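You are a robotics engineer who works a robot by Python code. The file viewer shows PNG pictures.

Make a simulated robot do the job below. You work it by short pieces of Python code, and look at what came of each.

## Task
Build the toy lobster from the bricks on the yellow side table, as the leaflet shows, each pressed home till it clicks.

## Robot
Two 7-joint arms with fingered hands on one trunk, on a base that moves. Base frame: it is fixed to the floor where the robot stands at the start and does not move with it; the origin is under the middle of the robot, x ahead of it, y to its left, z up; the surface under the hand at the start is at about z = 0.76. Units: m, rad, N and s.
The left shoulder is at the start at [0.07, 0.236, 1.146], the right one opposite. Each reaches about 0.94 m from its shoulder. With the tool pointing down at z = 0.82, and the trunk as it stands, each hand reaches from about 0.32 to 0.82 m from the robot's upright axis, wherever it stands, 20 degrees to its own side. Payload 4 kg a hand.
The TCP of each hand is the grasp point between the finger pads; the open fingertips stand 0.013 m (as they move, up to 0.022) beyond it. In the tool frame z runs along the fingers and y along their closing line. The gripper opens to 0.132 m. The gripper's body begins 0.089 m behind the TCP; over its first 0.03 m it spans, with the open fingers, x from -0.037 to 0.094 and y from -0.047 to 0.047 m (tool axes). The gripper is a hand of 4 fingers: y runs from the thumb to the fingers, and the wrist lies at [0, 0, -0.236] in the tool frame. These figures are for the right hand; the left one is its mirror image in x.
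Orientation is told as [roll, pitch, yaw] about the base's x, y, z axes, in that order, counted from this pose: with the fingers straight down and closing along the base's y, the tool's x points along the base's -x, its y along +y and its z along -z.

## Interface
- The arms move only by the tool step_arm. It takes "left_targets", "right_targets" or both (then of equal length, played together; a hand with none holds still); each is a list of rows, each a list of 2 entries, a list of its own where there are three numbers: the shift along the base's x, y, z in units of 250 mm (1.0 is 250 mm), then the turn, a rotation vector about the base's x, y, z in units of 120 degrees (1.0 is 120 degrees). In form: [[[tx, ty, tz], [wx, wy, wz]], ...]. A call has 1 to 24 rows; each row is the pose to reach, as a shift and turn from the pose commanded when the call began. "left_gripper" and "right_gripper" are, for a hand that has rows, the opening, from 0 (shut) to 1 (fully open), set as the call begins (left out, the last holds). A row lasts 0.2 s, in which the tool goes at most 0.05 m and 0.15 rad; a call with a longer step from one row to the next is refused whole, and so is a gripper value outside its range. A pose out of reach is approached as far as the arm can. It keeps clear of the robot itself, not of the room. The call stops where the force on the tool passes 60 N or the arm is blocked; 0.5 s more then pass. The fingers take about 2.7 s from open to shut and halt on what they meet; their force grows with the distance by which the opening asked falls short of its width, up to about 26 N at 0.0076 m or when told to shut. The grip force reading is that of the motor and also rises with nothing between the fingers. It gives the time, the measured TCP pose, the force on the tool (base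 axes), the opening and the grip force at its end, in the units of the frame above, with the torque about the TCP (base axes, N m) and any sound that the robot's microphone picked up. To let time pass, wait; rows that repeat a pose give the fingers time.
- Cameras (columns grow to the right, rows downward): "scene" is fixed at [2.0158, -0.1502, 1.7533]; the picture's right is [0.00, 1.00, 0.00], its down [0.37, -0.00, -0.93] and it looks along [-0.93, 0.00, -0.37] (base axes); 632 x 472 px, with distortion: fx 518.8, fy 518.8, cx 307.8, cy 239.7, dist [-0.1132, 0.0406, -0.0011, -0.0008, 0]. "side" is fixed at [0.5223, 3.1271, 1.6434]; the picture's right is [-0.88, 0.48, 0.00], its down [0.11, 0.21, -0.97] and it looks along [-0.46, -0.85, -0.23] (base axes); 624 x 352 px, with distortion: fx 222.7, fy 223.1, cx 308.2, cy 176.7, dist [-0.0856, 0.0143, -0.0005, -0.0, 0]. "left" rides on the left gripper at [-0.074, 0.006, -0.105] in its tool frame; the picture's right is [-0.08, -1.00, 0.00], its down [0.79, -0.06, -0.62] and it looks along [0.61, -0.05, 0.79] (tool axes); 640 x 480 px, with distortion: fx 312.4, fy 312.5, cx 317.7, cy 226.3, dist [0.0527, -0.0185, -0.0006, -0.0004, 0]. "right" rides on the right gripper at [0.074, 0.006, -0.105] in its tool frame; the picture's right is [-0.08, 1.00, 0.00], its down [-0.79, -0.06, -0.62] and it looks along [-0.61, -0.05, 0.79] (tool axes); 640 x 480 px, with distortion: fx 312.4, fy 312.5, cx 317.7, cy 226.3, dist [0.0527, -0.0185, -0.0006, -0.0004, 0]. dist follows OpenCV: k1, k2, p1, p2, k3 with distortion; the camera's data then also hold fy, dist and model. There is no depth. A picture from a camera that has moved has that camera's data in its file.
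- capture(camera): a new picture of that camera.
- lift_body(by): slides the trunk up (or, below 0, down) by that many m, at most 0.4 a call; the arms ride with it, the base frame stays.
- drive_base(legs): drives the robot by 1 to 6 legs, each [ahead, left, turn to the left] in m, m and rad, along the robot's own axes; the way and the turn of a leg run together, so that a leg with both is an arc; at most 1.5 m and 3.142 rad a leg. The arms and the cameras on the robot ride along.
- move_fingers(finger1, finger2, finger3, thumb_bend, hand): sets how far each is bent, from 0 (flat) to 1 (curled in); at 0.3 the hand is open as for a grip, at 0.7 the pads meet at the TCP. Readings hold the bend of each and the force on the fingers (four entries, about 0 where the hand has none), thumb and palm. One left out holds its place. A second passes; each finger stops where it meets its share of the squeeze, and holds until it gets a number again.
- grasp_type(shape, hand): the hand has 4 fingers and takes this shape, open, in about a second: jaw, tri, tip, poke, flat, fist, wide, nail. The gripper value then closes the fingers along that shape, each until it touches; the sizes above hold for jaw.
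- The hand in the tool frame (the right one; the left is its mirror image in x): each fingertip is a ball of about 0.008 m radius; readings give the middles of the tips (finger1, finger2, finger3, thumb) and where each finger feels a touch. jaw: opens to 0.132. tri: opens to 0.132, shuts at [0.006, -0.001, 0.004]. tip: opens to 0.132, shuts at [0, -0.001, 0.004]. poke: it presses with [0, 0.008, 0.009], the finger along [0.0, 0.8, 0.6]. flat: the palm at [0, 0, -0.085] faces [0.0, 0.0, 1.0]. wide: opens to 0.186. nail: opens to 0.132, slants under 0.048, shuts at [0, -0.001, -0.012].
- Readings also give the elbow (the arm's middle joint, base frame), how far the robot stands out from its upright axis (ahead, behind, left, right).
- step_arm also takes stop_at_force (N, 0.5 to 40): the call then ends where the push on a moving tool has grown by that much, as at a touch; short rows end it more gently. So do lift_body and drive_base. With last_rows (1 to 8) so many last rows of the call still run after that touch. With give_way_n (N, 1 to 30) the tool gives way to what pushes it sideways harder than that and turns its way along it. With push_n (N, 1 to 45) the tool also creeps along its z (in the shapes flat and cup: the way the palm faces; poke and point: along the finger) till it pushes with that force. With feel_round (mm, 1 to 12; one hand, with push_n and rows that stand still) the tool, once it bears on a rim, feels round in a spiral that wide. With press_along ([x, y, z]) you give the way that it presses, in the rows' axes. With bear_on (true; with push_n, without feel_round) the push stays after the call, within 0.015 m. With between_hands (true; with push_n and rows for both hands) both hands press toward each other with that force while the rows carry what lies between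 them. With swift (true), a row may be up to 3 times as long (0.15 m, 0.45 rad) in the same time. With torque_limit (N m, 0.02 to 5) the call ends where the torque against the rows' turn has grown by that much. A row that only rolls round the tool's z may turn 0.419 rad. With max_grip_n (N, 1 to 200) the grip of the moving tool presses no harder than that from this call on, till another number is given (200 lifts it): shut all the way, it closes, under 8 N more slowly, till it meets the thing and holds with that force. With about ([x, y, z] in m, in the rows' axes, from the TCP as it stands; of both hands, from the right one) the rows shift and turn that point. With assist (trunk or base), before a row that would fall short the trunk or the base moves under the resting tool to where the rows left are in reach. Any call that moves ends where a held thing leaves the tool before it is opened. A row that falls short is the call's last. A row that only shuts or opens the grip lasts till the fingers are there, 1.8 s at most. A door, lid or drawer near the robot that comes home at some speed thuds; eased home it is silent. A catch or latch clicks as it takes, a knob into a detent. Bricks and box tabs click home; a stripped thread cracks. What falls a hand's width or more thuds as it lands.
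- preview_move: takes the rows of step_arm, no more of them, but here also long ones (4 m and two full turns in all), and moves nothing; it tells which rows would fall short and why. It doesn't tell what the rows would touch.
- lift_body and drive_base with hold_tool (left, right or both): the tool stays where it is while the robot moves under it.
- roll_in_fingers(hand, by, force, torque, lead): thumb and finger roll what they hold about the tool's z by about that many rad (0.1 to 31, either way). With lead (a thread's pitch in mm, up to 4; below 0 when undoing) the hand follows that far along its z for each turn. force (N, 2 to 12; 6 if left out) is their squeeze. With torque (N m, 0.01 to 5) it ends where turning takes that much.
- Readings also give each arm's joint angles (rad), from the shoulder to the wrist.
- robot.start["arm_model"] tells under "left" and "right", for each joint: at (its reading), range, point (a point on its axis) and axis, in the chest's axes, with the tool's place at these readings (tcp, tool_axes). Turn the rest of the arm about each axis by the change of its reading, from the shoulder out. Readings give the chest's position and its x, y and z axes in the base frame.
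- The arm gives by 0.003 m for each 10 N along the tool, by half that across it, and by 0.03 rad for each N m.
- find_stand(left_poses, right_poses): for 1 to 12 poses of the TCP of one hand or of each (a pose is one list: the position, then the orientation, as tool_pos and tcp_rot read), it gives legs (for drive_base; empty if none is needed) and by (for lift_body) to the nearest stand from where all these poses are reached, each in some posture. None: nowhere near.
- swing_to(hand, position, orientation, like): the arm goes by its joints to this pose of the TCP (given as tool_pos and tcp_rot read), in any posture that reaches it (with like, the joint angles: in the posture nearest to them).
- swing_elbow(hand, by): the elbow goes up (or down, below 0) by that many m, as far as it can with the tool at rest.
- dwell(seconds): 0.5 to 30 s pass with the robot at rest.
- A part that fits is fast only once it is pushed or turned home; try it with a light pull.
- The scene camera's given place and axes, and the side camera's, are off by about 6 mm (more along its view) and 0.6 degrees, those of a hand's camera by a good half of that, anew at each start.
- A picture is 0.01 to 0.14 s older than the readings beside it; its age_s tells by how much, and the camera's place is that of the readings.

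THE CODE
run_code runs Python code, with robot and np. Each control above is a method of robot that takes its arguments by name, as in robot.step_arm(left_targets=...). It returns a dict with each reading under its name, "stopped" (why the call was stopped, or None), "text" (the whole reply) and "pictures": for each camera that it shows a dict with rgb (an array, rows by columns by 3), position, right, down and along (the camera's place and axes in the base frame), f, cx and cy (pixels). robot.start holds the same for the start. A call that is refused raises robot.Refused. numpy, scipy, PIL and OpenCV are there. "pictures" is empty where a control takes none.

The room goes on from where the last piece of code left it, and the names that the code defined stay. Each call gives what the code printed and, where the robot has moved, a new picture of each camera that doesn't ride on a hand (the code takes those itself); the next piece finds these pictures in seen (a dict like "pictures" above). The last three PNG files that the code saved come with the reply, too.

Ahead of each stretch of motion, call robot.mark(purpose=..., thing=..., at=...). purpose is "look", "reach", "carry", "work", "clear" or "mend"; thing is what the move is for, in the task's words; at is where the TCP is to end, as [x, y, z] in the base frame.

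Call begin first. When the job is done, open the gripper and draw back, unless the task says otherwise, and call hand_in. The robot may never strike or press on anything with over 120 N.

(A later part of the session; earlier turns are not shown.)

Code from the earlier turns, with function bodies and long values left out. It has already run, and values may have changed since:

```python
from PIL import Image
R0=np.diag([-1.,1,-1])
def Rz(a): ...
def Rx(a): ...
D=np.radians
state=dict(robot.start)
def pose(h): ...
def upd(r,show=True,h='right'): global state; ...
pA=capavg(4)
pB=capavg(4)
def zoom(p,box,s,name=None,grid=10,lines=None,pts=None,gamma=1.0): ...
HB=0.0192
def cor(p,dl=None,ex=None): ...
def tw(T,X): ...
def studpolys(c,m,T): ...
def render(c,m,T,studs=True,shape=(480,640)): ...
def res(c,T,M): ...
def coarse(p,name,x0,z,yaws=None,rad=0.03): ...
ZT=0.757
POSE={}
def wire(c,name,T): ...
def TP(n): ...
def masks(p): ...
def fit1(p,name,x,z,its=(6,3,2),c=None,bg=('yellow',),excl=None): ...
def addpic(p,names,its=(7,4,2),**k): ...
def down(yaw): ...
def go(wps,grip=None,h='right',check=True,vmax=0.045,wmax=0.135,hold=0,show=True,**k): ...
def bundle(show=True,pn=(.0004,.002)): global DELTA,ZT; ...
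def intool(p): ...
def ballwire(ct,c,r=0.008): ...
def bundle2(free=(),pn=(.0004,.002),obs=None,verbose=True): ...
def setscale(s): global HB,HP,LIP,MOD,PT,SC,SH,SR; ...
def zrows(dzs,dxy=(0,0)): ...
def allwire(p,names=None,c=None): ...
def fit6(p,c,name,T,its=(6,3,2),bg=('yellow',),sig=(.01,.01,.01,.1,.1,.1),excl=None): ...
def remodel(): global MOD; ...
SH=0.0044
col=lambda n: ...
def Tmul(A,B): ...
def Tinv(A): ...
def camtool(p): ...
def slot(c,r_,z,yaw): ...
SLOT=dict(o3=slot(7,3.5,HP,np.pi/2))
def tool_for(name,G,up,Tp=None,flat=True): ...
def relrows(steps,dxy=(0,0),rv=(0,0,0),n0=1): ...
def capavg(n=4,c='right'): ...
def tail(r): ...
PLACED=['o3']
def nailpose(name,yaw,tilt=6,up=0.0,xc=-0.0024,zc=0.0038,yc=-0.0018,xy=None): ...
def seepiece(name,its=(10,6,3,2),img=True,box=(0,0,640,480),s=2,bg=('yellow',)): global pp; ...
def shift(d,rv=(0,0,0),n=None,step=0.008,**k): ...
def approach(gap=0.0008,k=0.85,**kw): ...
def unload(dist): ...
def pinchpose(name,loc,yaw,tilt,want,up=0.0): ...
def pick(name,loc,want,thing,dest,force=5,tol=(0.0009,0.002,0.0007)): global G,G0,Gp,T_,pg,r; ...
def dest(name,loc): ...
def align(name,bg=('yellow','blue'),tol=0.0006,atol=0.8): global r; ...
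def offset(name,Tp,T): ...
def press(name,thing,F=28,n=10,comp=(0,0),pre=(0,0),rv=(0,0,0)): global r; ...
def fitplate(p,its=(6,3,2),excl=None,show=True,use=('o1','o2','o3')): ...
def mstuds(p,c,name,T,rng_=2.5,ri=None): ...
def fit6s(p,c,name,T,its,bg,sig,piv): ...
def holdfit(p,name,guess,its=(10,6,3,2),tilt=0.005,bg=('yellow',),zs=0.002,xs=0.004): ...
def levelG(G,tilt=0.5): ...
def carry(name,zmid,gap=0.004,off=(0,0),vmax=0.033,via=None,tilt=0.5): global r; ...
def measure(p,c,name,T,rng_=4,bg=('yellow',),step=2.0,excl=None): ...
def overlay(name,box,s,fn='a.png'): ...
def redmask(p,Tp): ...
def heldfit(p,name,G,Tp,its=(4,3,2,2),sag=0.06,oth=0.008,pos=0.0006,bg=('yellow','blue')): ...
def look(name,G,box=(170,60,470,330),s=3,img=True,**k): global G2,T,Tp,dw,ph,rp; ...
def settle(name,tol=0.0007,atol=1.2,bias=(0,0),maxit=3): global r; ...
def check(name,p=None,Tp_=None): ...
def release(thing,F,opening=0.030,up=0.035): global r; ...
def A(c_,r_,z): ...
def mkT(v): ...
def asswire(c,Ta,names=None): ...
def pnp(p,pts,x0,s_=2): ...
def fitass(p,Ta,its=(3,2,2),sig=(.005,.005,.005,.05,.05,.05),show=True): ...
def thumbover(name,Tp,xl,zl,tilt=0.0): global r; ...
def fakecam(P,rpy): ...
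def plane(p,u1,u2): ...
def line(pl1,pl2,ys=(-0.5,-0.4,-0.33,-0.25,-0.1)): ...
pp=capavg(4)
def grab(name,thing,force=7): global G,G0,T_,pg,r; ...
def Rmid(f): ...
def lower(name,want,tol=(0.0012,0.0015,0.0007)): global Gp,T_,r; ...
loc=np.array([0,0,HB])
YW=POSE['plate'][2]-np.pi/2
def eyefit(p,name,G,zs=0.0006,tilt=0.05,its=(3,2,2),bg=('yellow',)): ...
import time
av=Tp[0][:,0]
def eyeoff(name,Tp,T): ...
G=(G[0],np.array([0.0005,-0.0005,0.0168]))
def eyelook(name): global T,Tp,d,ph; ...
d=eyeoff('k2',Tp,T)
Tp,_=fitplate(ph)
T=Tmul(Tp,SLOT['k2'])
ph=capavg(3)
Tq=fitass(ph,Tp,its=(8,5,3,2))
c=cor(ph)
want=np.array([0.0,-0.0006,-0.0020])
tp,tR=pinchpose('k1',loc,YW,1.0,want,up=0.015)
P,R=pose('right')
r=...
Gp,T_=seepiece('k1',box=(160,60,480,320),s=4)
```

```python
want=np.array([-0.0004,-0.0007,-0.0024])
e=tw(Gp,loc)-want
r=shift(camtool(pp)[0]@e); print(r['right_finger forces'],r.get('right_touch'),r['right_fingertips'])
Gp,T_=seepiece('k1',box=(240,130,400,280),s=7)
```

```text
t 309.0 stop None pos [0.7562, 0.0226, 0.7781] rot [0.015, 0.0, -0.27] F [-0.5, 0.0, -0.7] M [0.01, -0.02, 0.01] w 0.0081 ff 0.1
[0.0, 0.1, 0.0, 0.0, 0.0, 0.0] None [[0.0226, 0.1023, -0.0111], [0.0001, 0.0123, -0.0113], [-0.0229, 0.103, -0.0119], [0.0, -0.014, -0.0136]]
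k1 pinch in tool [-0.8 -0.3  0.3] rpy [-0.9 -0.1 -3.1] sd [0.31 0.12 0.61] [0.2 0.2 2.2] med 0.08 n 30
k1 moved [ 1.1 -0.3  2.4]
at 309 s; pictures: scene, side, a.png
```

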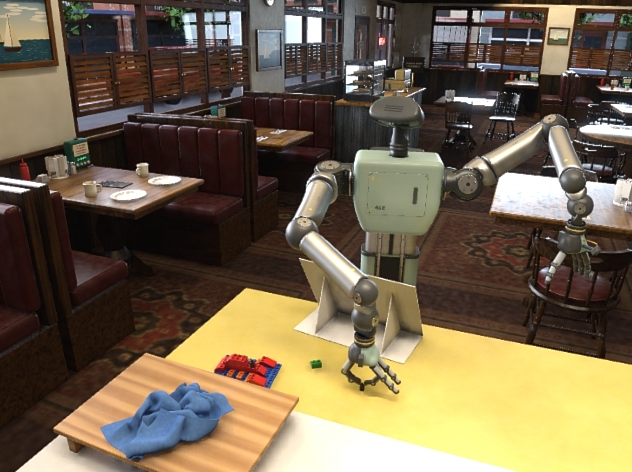

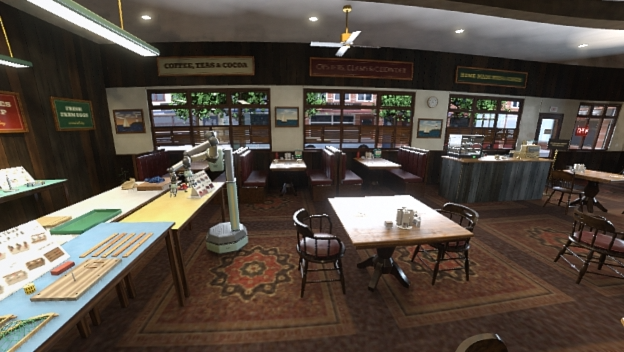

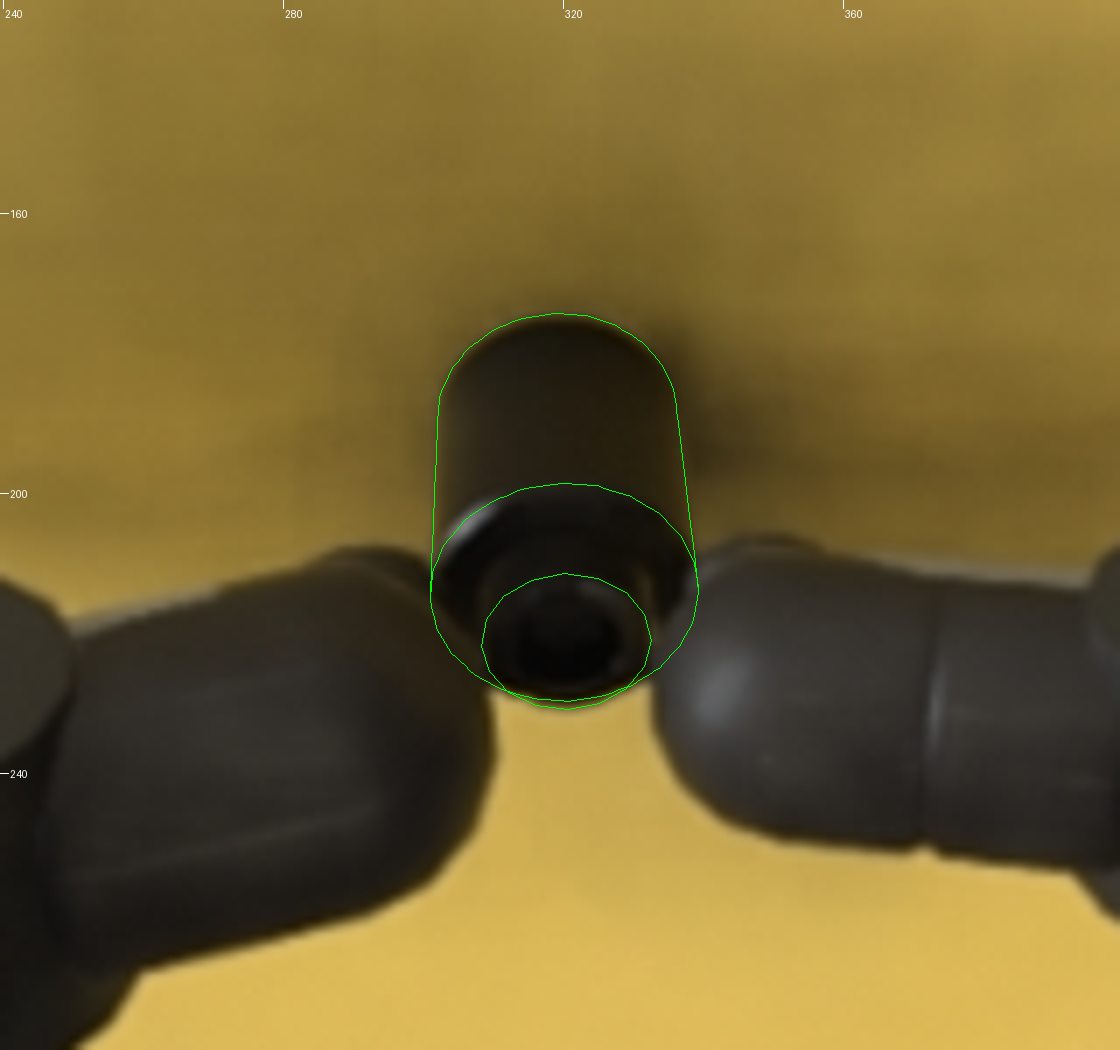

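```python
r=upd(robot.step_arm(right_targets=zrows([-0.0014]))); print(r['right_finger forces'],r.get('right_touch'))
r=upd(robot.step_arm(right_targets=zrows([0.0]),right_gripper=0.0,max_grip_n=6)); print(r['right_finger forces'],r.get('right_touch'),r['right_fingertips'])
time.sleep(0.4)
pg=capavg(3)
tx=np.mean([r['right_touch'][1][0],r['right_touch'][3][0]]) if r.get('right_touch') else 0
zt_=state['right_tool_pos'][2]-ZT-HB
Gq=(R0@Rx(D(-0.9))@Rz(np.pi/2),np.array([tx,-0.0005,zt_+HB])); G0,T_=eyefit(pg,'k1',Gq)
zoom(pg,(240,130,400,280),7,'a.png',grid=20,gamma=0.6,lines=wire(cor(pg),'k1',T_))
```

```text
t 309.4 stop None pos [0.756, 0.0228, 0.7766] rot [0.015, 0.0, -0.27] F [-0.2, 0.3, -0.2] M [0.01, -0.01, -0.01] w 0.0081 ff 0.0
[0.0, 0.0, 0.1, 0.0, 0.0, 0.0] None
t 310.5 stop None pos [0.7559, 0.023, 0.7767] rot [0.015, 0.0, -0.269] F [0.2, -0.3, -0.1] M [0.02, -0.01, -0.01] w 0.0038 ff 6.1
[0.0, 4.9, 0.0, 0.0, 4.7, 0.1] [None, [-0.0007, 0.0038, -0.0043], None, [0.0011, -0.0064, -0.0038]] [[0.0229, 0.0951, -0.0064], [0.0007, 0.009, -0.0114], [-0.0232, 0.0946, -0.006], [0.0, -0.0123, -0.0134]]
k1 top in tool [-0.2 -0.9 -2.2] base [ 0.4 -0.9 16.8] rpy [ 1.9 -0.2 90. ] med 0.09 n 62
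at 311 s; pictures: scene, side, a.png
```

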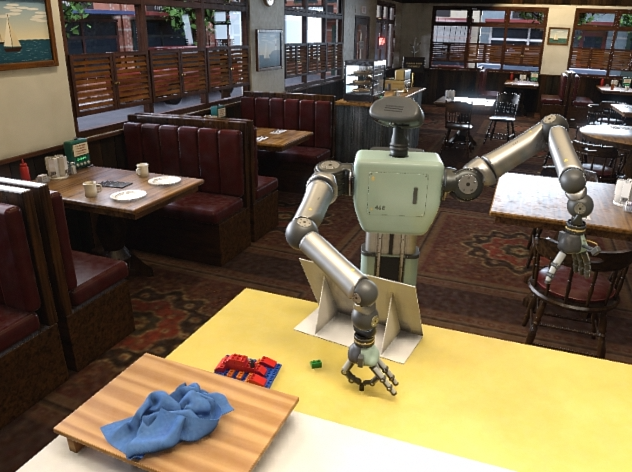

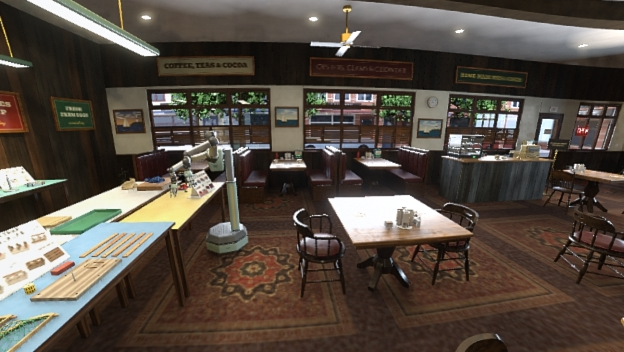

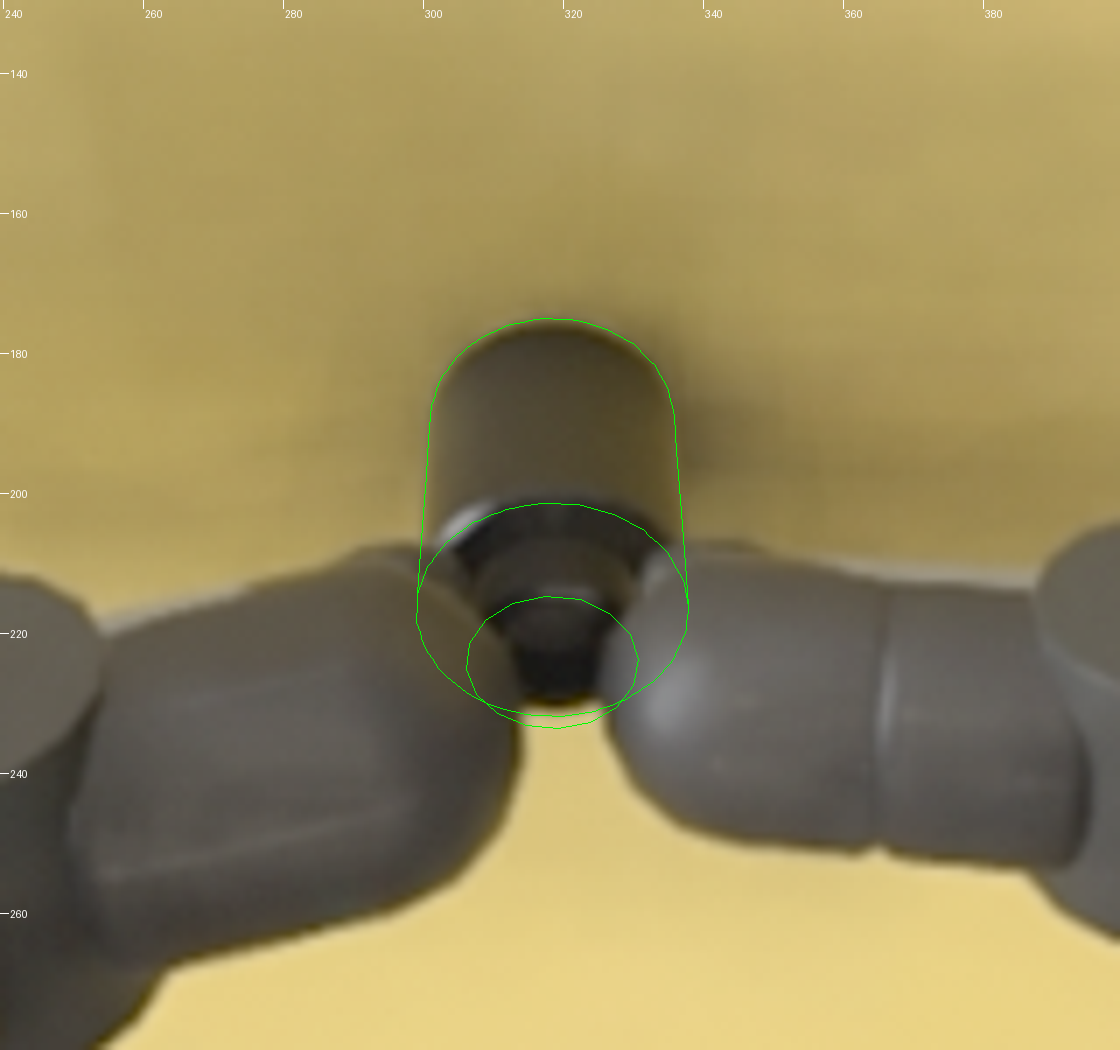

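```python
robot.mark(purpose='carry',thing='black round eye',at=dest('k1',loc))
G=(R0@Rx(D(-0.3))@Rz(np.pi/2),np.array([0.0003,-0.0009,0.0168]))
P,R=pose('right'); Tsl=Tmul(TP('plate'),SLOT['k1']); tR=Rz(YW)@Rx(D(0.3))@R0; tp=Tsl[1]+[0,0,SH+0.0045]-tR@G[1]+TP('plate')[0][:,1]*0.005; print(tp)
wps=[(P+[0,0,0.010],R),(np.r_[P[:2]+(tp[:2]-P[:2])*0.2,0.822],tR),(np.r_[P[:2]+(tp[:2]-P[:2])*0.97,0.827],tR),(tp,tR)]
r=go(wps,vmax=0.028); print(r['right_finger forces'],r.get('right_touch'),r['right_fingertips'])
POSE['k1_0']=POSE.pop('k1')
eyelook('k1')
```

```text
[ 0.6651 -0.3041  0.8171]
t 314.5 stop None pos [0.6649, -0.3033, 0.8181] rot [0.005, -0.002, -0.261] F [0.0, -0.1, -0.2] M [-0.01, 0.0, 0.01] w 0.0039 ff 5.9
[0.1, 4.6, 0.0, 0.0, 4.6, 0.0] [None, [-0.001, 0.0043, -0.004], None, [0.0013, -0.0068, -0.0043]] [[0.0227, 0.0775, 0.0036], [0.0007, 0.009, -0.0114], [-0.0235, 0.0767, 0.0027], [0.0, -0.0123, -0.0134]]
plate [ 0.6703 -0.3316  0.7611] [-0.04 -0.11 74.86] sd [0.03 0.04 0.09] med 0.17 n 343
k1 base off [1.75 5.71 7.67] top off [1.78 5.71 7.67]
at 314 s; pictures: scene, side, a.png
```

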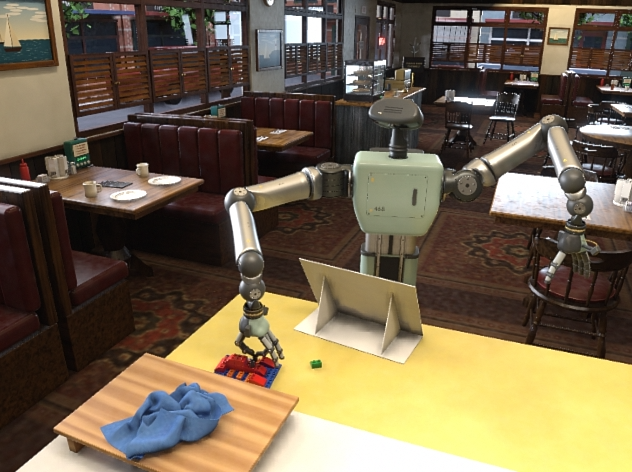

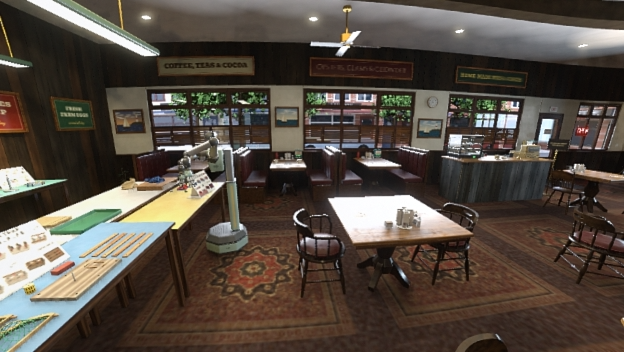

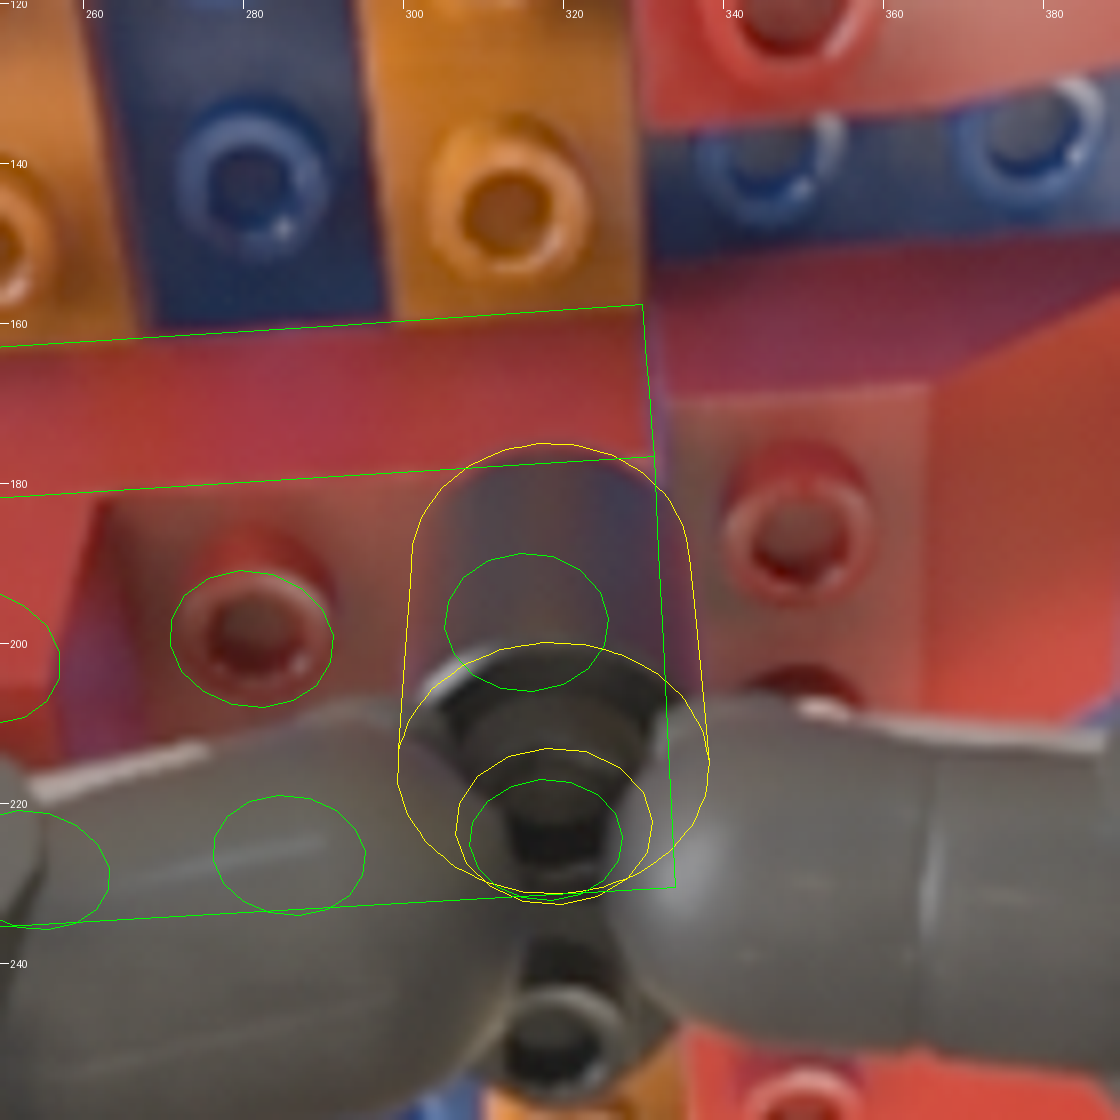

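```python
av=Tp[0][:,0]; bv=Tp[0][:,1]
r=shift(-d+bv*0.0009+[0,0,SH+0.0013],step=0.004)
eyelook('k1')
for i in range(2):
    e=d-bv*0.0002
    if np.linalg.norm(e[:2])<0.00055: break
    r=shift(-e*[0.85,0.85,0]+[0,0,min(0,SH+0.0005-d[2])],step=0.004); eyelook('k1')
```

```text
t 315.2 stop None pos [0.6684, -0.3077, 0.8149] rot [0.005, -0.001, -0.263] F [-0.2, -0.4, 0.9] M [-0.01, 0.01, 0.0] w 0.0039 ff 6.1
plate [ 0.6703 -0.3316  0.7601] [-0.15 -0.1  74.76] sd [0.03 0.04 0.08] med 0.16 n 382
k1 base off [-1.04  0.64  6.18] top off [-1.03  0.64  6.18]
t 315.6 stop None pos [0.6705, -0.3072, 0.8132] rot [0.005, -0.002, -0.263] F [0.5, 0.3, -0.8] M [-0.02, -0.01, -0.01] w 0.0039 ff 5.8
plate [ 0.6705 -0.3318  0.7599] [-0.14  0.   74.83] sd [0.03 0.04 0.08] med 0.15 n 381
k1 base off [-0.47  0.01  5.16] top off [-0.45  0.03  5.16]
at 316 s; pictures: scene, side, a.png
```

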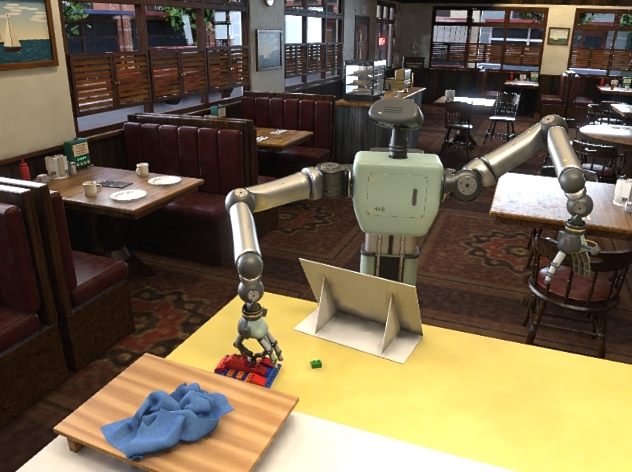

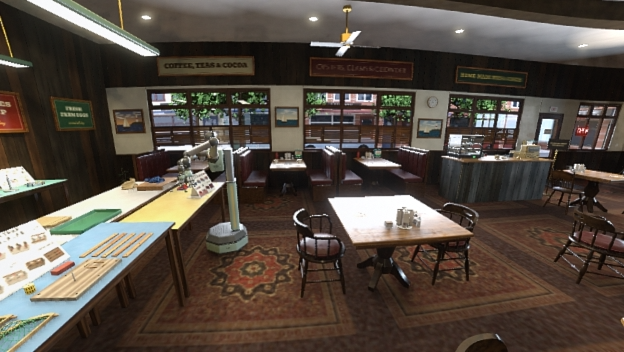

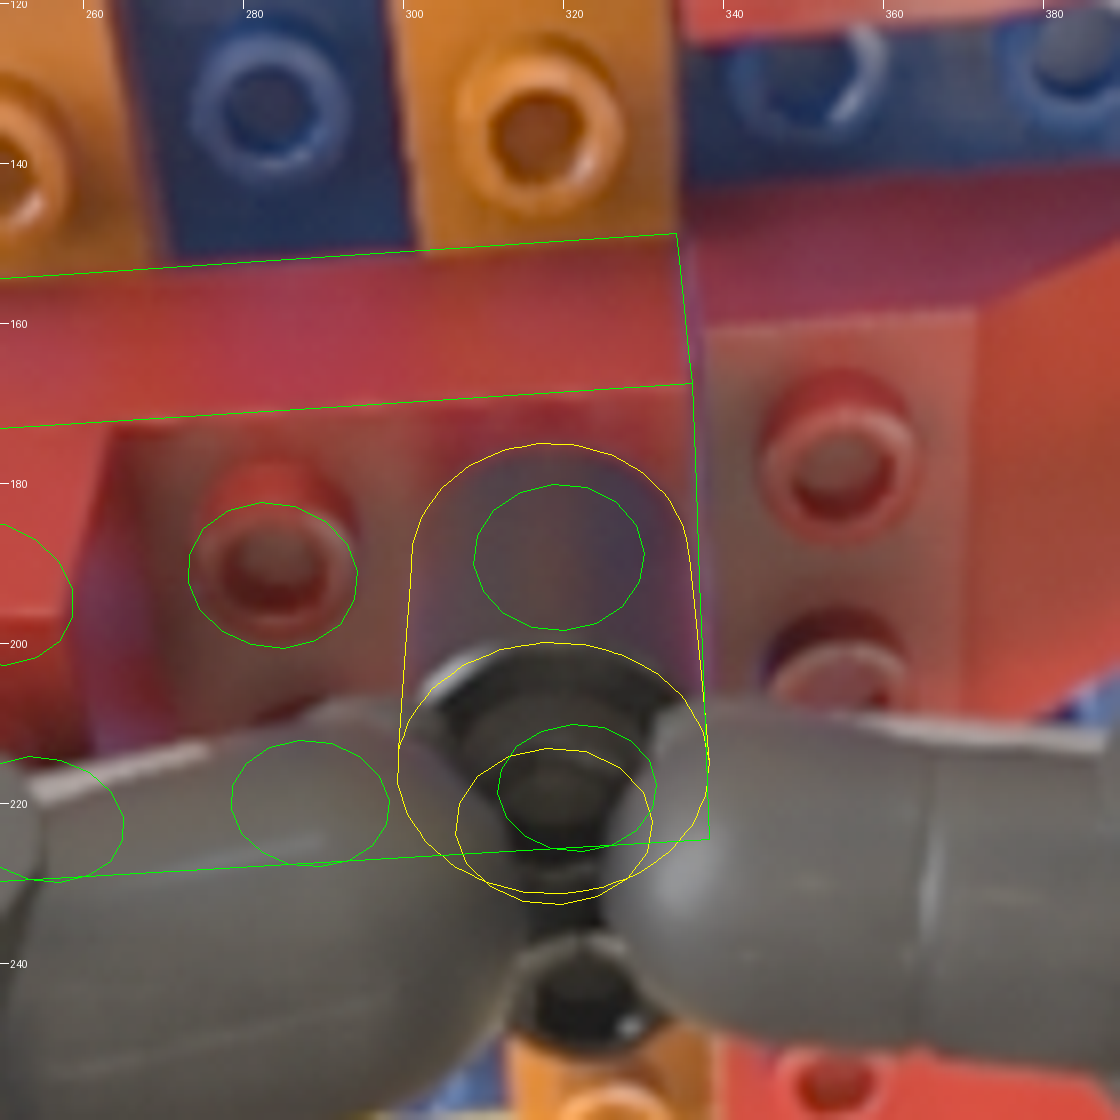

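```python
press('k1','black round eye',F=11,n=7,pre=(av*0.0004+bv*0.0002)[:2])
print(r['right_fingertips'])
ph=capavg(4); Tp,_=fitplate(ph); T=Tmul(Tp,SLOT['k1']); print('slot top in tool',(tw(Tmul(Tinv(camtool(ph)),T),loc)*1000).round(1))
c=cor(ph); zoom(ph,(250,130,390,270),8,'a.png',grid=20,gamma=0.6,lines=[(l,(255,255,0)) for l in wire(c,'k1',T)]+wire(c,'k2',Tmul(Tp,SLOT['k2'])))
```

```text
t 317.2 stop None pos [0.6694, -0.3058, 0.8076] rot [0.004, -0.008, -0.26] F [-1.9, -1.7, 10.2] M [0.0, 0.0, 0.02] w 0.0054 ff 6.3
[0.0, 8.4, 0.1, 0.1, 10.9, 0.0] [None, [-0.0005, 0.0044, -0.0045], None, [0.0009, -0.006, -0.0056]]
['heard: click']
[[0.0227, 0.0775, 0.0036], [-0.0002, 0.0087, -0.0121], [-0.0235, 0.0767, 0.0027], [0.0, -0.0123, -0.0134]]
plate [ 0.6696 -0.3317  0.7605] [ 0.01 -0.07 74.83] sd [0.03 0.04 0.07] med 0.15 n 387
slot top in tool [ 0.5 -1.2 -3.1]
at 317 s; pictures: scene, side, a.png
```

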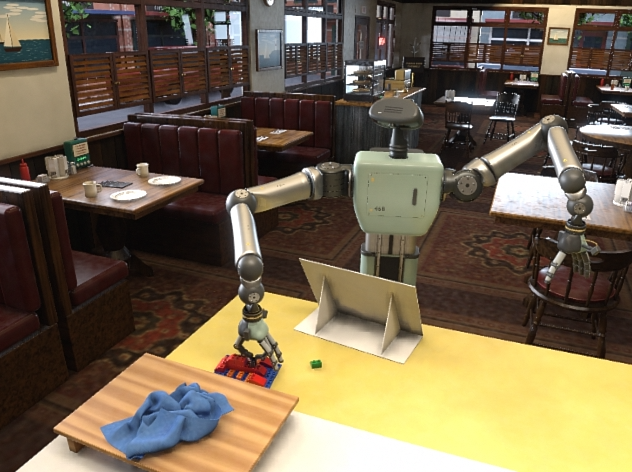

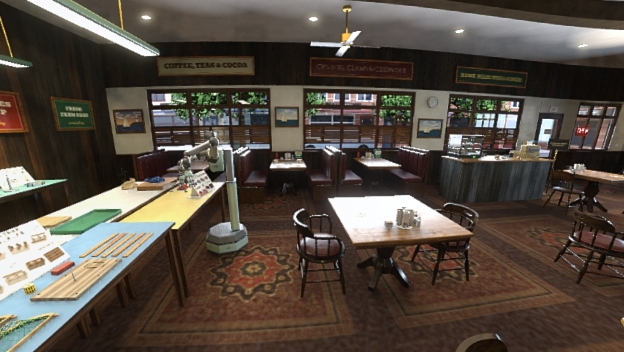

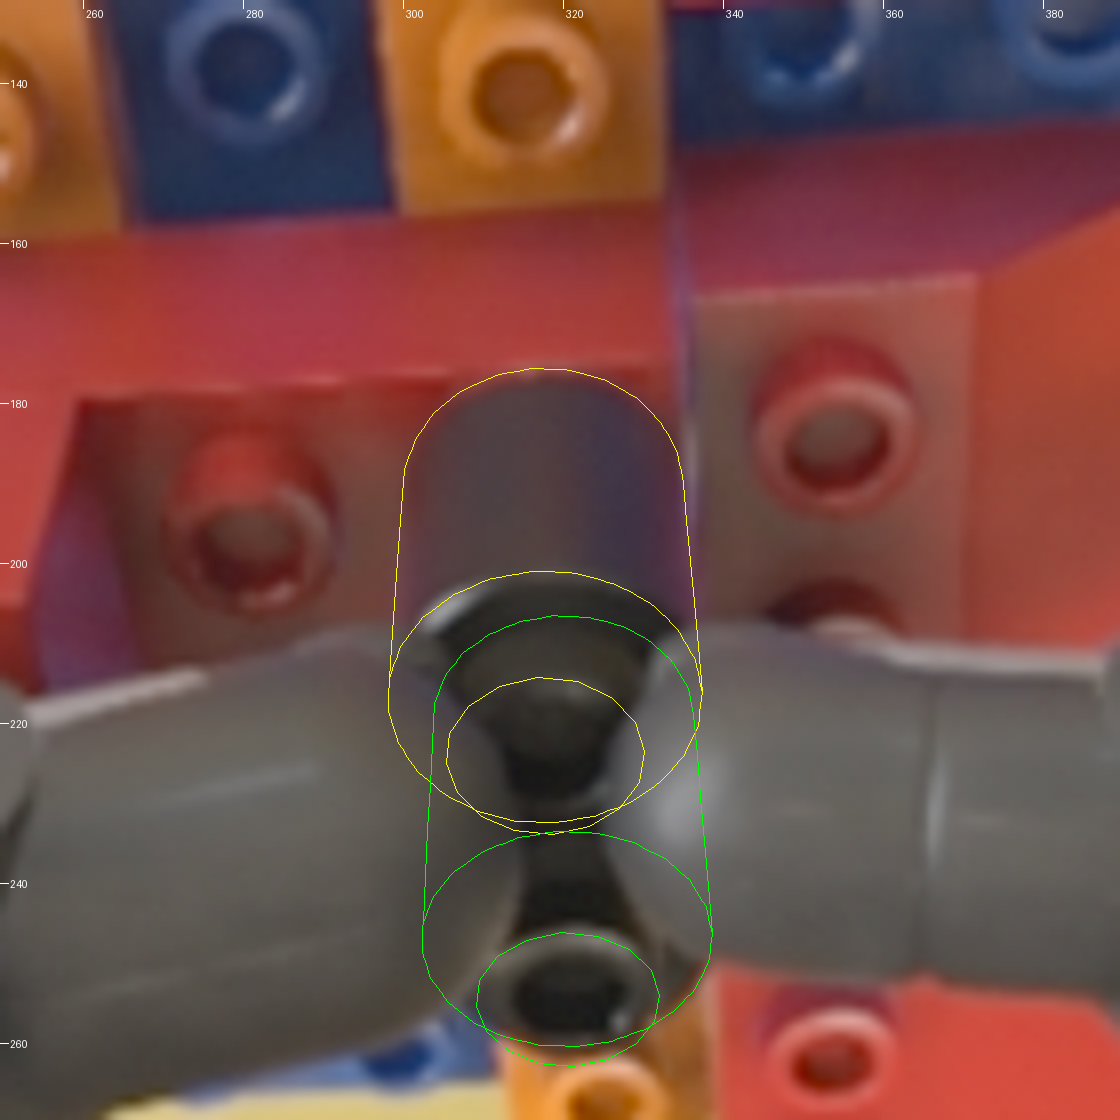

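```python
PLACED.append('k1')
P,R=pose('right'); Pend=np.array([0.640,-0.335,0.915])
robot.mark(purpose='clear',thing='black round eye',at=Pend.tolist())
r=unload(0.0055); print(r['right_finger forces'],r.get('right_touch'))
r=upd(robot.step_arm(right_targets=zrows([0.0,0.002,0.010,0.022]),right_gripper=0.014/0.132)); print(r['right_finger forces'],r.get('right_touch'))
ph=capavg(3); Tq=fitass(ph,Tp,its=(8,5,3,2)); ph1=ph; Tq1=Tq
c=cor(ph); zoom(ph,(200,80,440,280),5,'b.png',grid=20,gamma=0.7,lines=[(l,(255,255,0)) for n in('k1','k2') for l in wire(c,n,Tmul(Tq,SLOT[n]))])
assert max(r['right_finger forces'])<0.8 and abs(Tq[1][2]-ZT)<0.004
P,R=pose('right')
r=go([(P+[0,0,0.04],R),(Pend,R)],grip=0.132,vmax=0.016); tail(r)
time.sleep(1.5)
ph=capavg(5); Tq=fitass(ph,Tq,its=(8,5,3,2))
zoom(ph,(130,20,530,300),3,'a.png',grid=0,gamma=0.8)
import glob,os; print(sorted(glob.glob('*.png')))
```

```text
t 317.7 stop None pos [0.6712, -0.3068, 0.8087] rot [0.004, -0.002, -0.262] F [-0.2, -0.8, 2.6] M [0.0, 0.01, 0.03] w 0.004 ff 6.2
[0.0, 5.2, 0.0, 0.0, 5.1, 0.1] [None, [-0.0006, 0.0041, -0.0042], None, [-0.0007, -0.0055, -0.0044]]
t 319.8 stop None pos [0.6696, -0.3068, 0.8315] rot [0.004, -0.002, -0.262] F [-0.2, -0.9, 0.2] M [-0.01, -0.05, 0.01] w 0.0148 ff 0.1
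[0.1, 0.0, 0.0, 0.0, 0.0, 0.0] None
assembly [ 0.6707 -0.3318  0.7619] [-0.41  0.03 74.75] med 0.23 n 630
t 321.9 stop None pos [0.6393, -0.3339, 0.9133] rot [0.004, -0.002, -0.262] F [-0.3, -0.6, -0.4] M [0.01, -0.03, 0.01] w 0.1312 ff 0.0
[]
assembly [ 0.6711 -0.3319  0.7607] [ 0.09 -0.04 74.85] med 0.31 n 687
['a.png', 'b.png', 'c.png', 'l.png', 'r.png', 's.png', 'side.png']
at 322 s; pictures: scene, side, b.png, a.png
```

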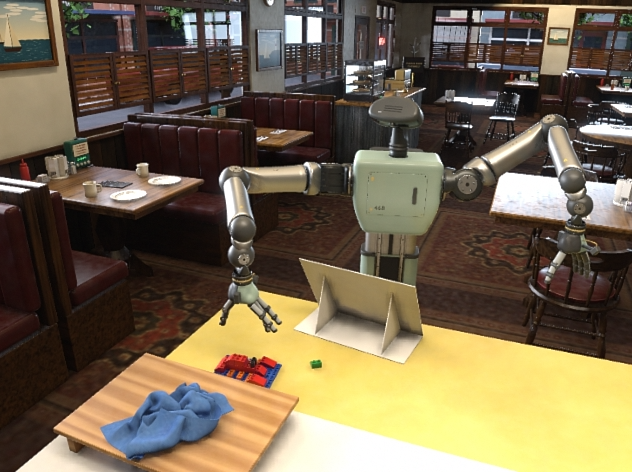

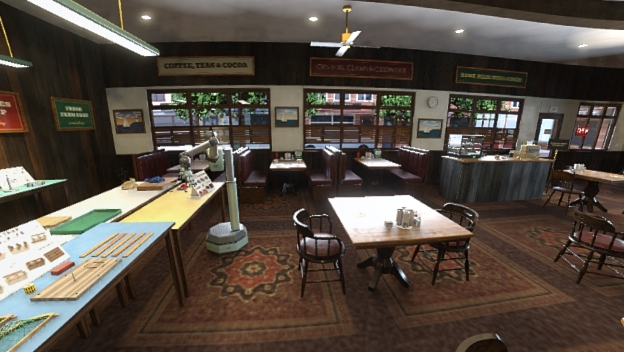

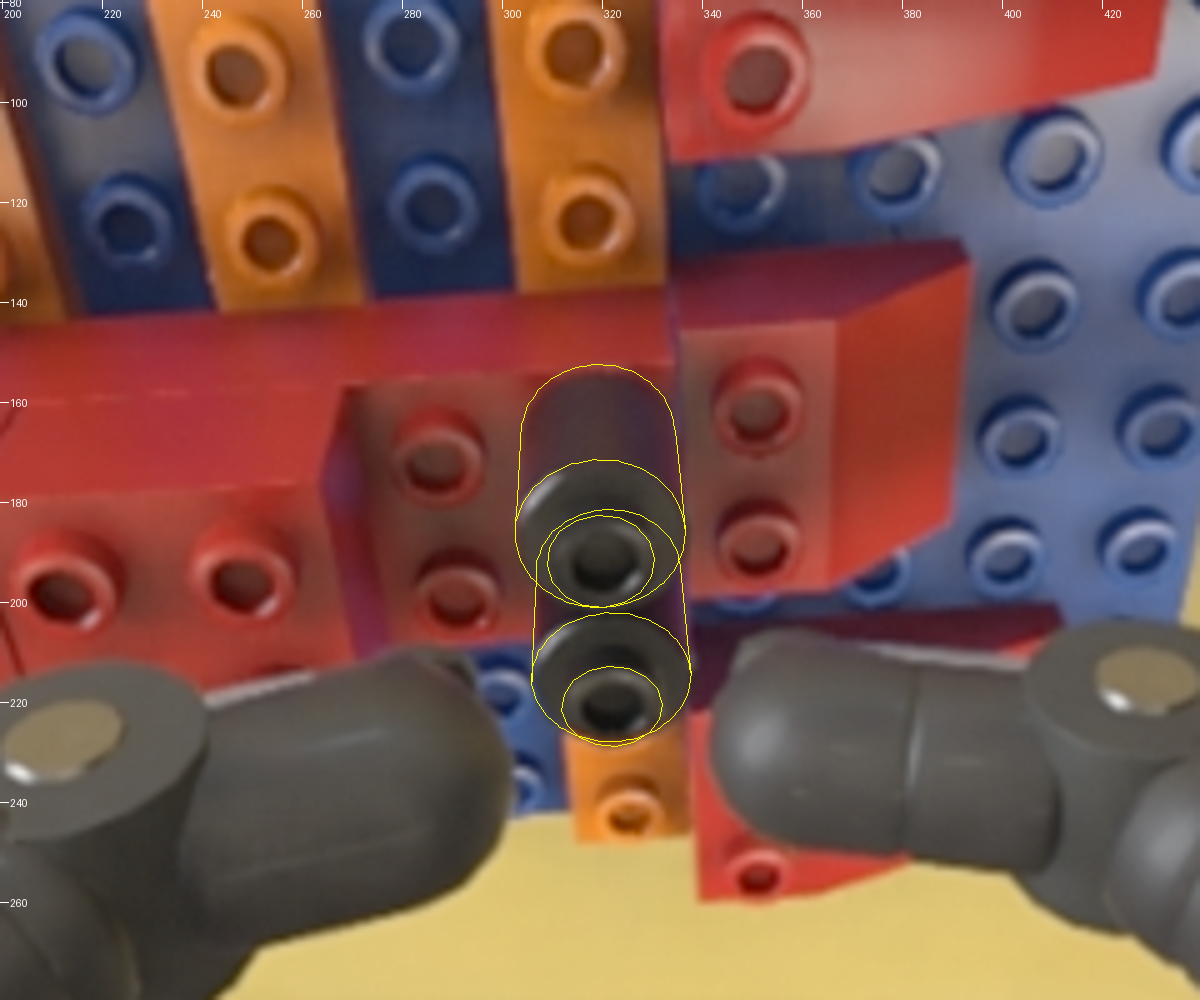

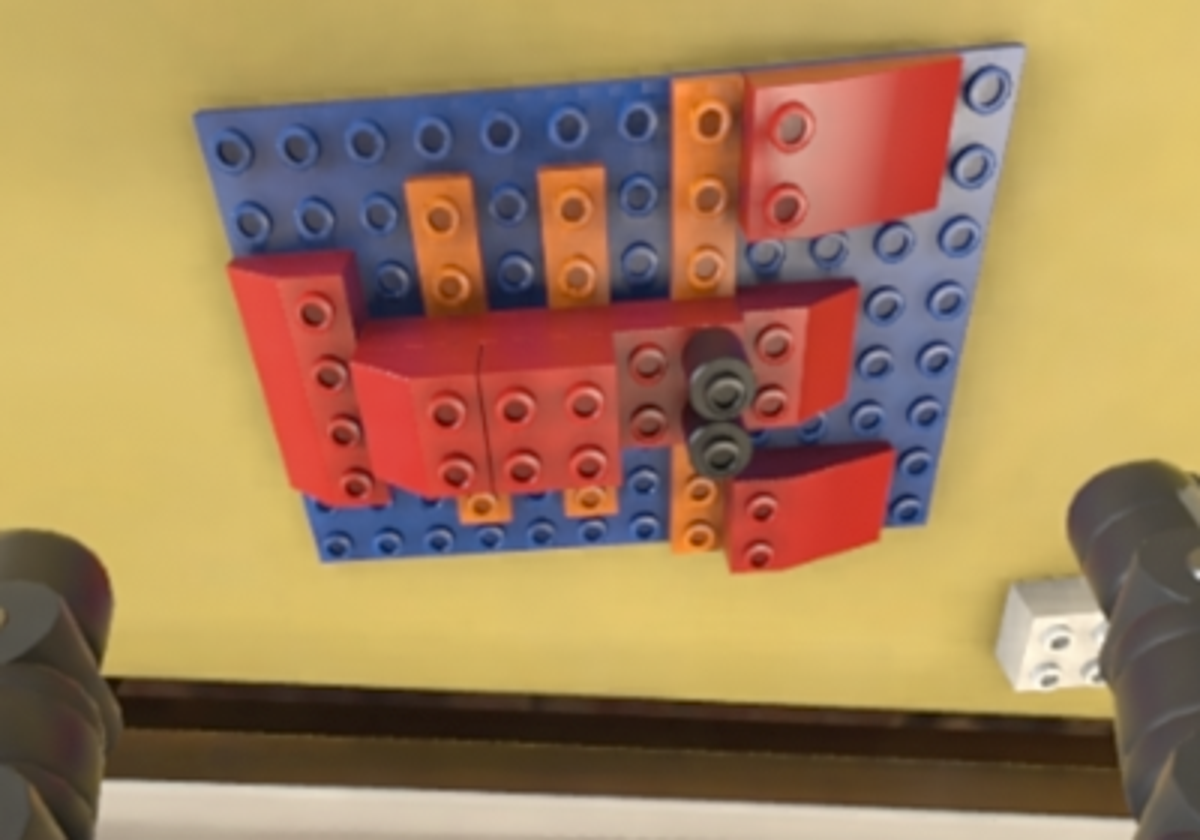

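```python
c=cor(ph); L=[]
for n in PLACED: L+=wire(c,n,Tmul(Tq,SLOT[n]))
zoom(ph,(170,20,500,240),4,'a.png',grid=0,gamma=0.8,lines=L+allwire(ph,['white','green']))
s0=robot.start['pictures']['scene']; s1_=capavg(4,'scene')
im=Image.new('RGB',(1200,1200)); im.paste(zoom(s0,(150,250,450,400),4,grid=0),(0,0)); im.paste(zoom(s1_,(150,250,450,400),4,grid=0),(0,600)); im.save('b.png')
cands=[(k,np.round(v['position'],2).tolist(),np.round(v['along'],2).tolist()) for k,v in list(globals().items()) if isinstance(v,dict) and 'rgb' in v and 'position' in v]
for x in cands: print(x)
```

```text
('pl', [0.64, 0.72, 1.15], [-0.55, -0.27, -0.79])
('pr', [0.39, -0.37, 1.15], [0.62, -0.05, -0.79])
('pside', [0.52, 3.13, 1.64], [-0.46, -0.85, -0.23])
('p', [0.6, -0.28, 0.89], [0.59, -0.2, -0.78])
('ch', [0.6, -0.32, 0.91], [0.2, 0.59, -0.78])
('pp', [0.69, 0.05, 0.88], [0.58, -0.2, -0.79])
('pr1', [0.05, -0.17, 1.27], [0.55, -0.28, -0.79])
('pl1', [0.3, 0.19, 1.3], [-0.59, 0.2, -0.79])
('pA', [0.17, 0.05, 1.0], [0.77, -0.44, -0.46])
('pB', [0.27, 0.24, 1.0], [0.77, -0.45, -0.45])
('c', [0.57, -0.31, 1.01], [0.59, -0.2, -0.78])
('pC', [0.14, -0.11, 1.23], [0.59, 0.17, -0.79])
('pD', [0.6, -0.16, 1.22], [0.52, 0.32, -0.79])
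('p1', [0.73, -0.2, 0.94], [0.28, 0.55, -0.79])
('ct', [0.07, 0.0, -0.1], [-0.62, -0.05, 0.78])
('p2', [0.72, -0.21, 0.9], [0.28, 0.56, -0.78])
('p3', [0.72, -0.21, 0.88], [0.28, 0.56, -0.78])
('p4', [0.72, -0.21, 0.88], [0.28, 0.55, -0.78])
('p5', [0.73, -0.21, 0.88], [0.28, 0.56, -0.78])
('p6', [0.72, -0.21, 0.88], [0.27, 0.56, -0.78])
('p7', [0.73, -0.21, 0.89], [0.28, 0.56, -0.78])
('p8', [0.83, -0.16, 0.94], [-0.57, 0.25, -0.78])
('p9', [0.83, -0.16, 0.9], [-0.57, 0.25, -0.79])
('p10', [0.83, -0.16, 0.88], [-0.57, 0.24, -0.79])
('p11', [0.83, -0.16, 0.88], [-0.57, 0.25, -0.79])
('p12', [0.83, -0.16, 0.89], [-0.56, 0.25, -0.79])
('p13', [0.83, -0.16, 0.88], [-0.57, 0.24, -0.79])
('p14', [0.83, -0.16, 0.88], [-0.56, 0.24, -0.79])
('p15', [0.73, -0.19, 0.93], [0.25, 0.56, -0.79])
('sc', [2.02, -0.15, 1.75], [-0.93, 0.0, -0.37])
('p16', [0.73, -0.2, 0.87], [0.24, 0.57, -0.78])
('p17', [0.73, -0.2, 0.87], [0.24, 0.57, -0.78])
('p18', [0.73, -0.2, 0.88], [0.25, 0.57, -0.78])
('ph', [0.57, -0.31, 1.02], [0.58, -0.2, -0.79])
('ph2', [0.6, -0.28, 0.88], [0.58, -0.21, -0.79])
('ph3', [0.6, -0.28, 0.88], [0.58, -0.21, -0.79])
('pg', [0.68, 0.05, 0.88], [0.58, -0.2, -0.79])
('sd_', [0.52, 3.13, 1.64], [-0.46, -0.85, -0.23])
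('cf', [0.64, -0.41, 0.92], [0.2, 0.6, -0.77])
('cg', [0.6, -0.6, 0.89], [0.0, 0.62, -0.78])
('ph1', [0.6, -0.28, 0.94], [0.58, -0.2, -0.79])
('s0', [2.02, -0.15, 1.75], [-0.93, 0.0, -0.37])
('s1_', [2.02, -0.15, 1.75], [-0.93, 0.0, -0.37])
at 322 s; pictures: a.png, b.png
```

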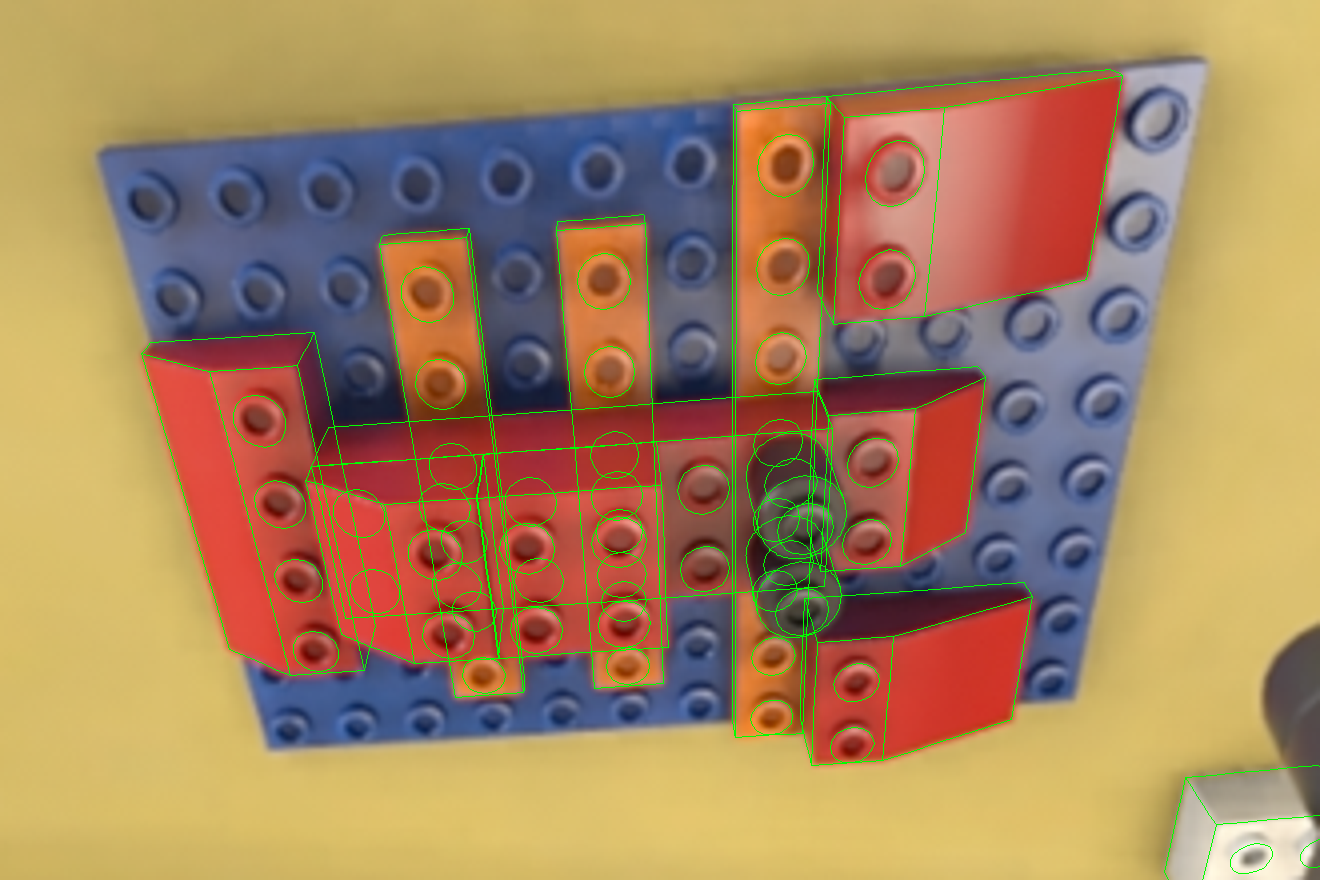

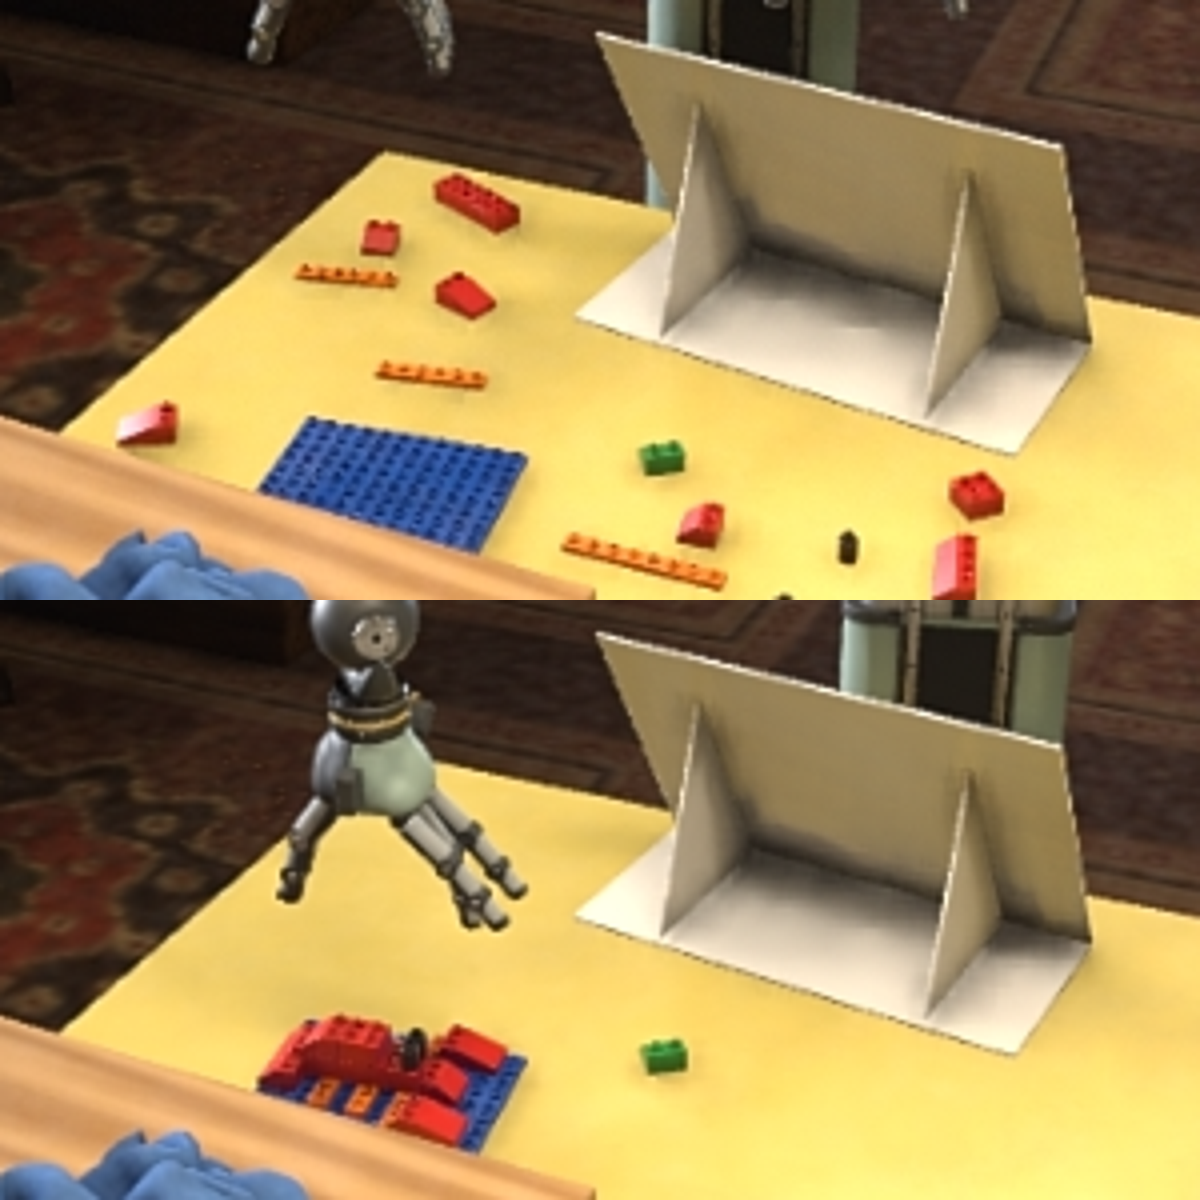

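```python
zoom(pA,(0,0,640,480),2,'a.png',grid=40); zoom(pB,(0,0,640,480),2,'b.png',grid=40)
```

```text
at 322 s; pictures: a.png, b.png
```

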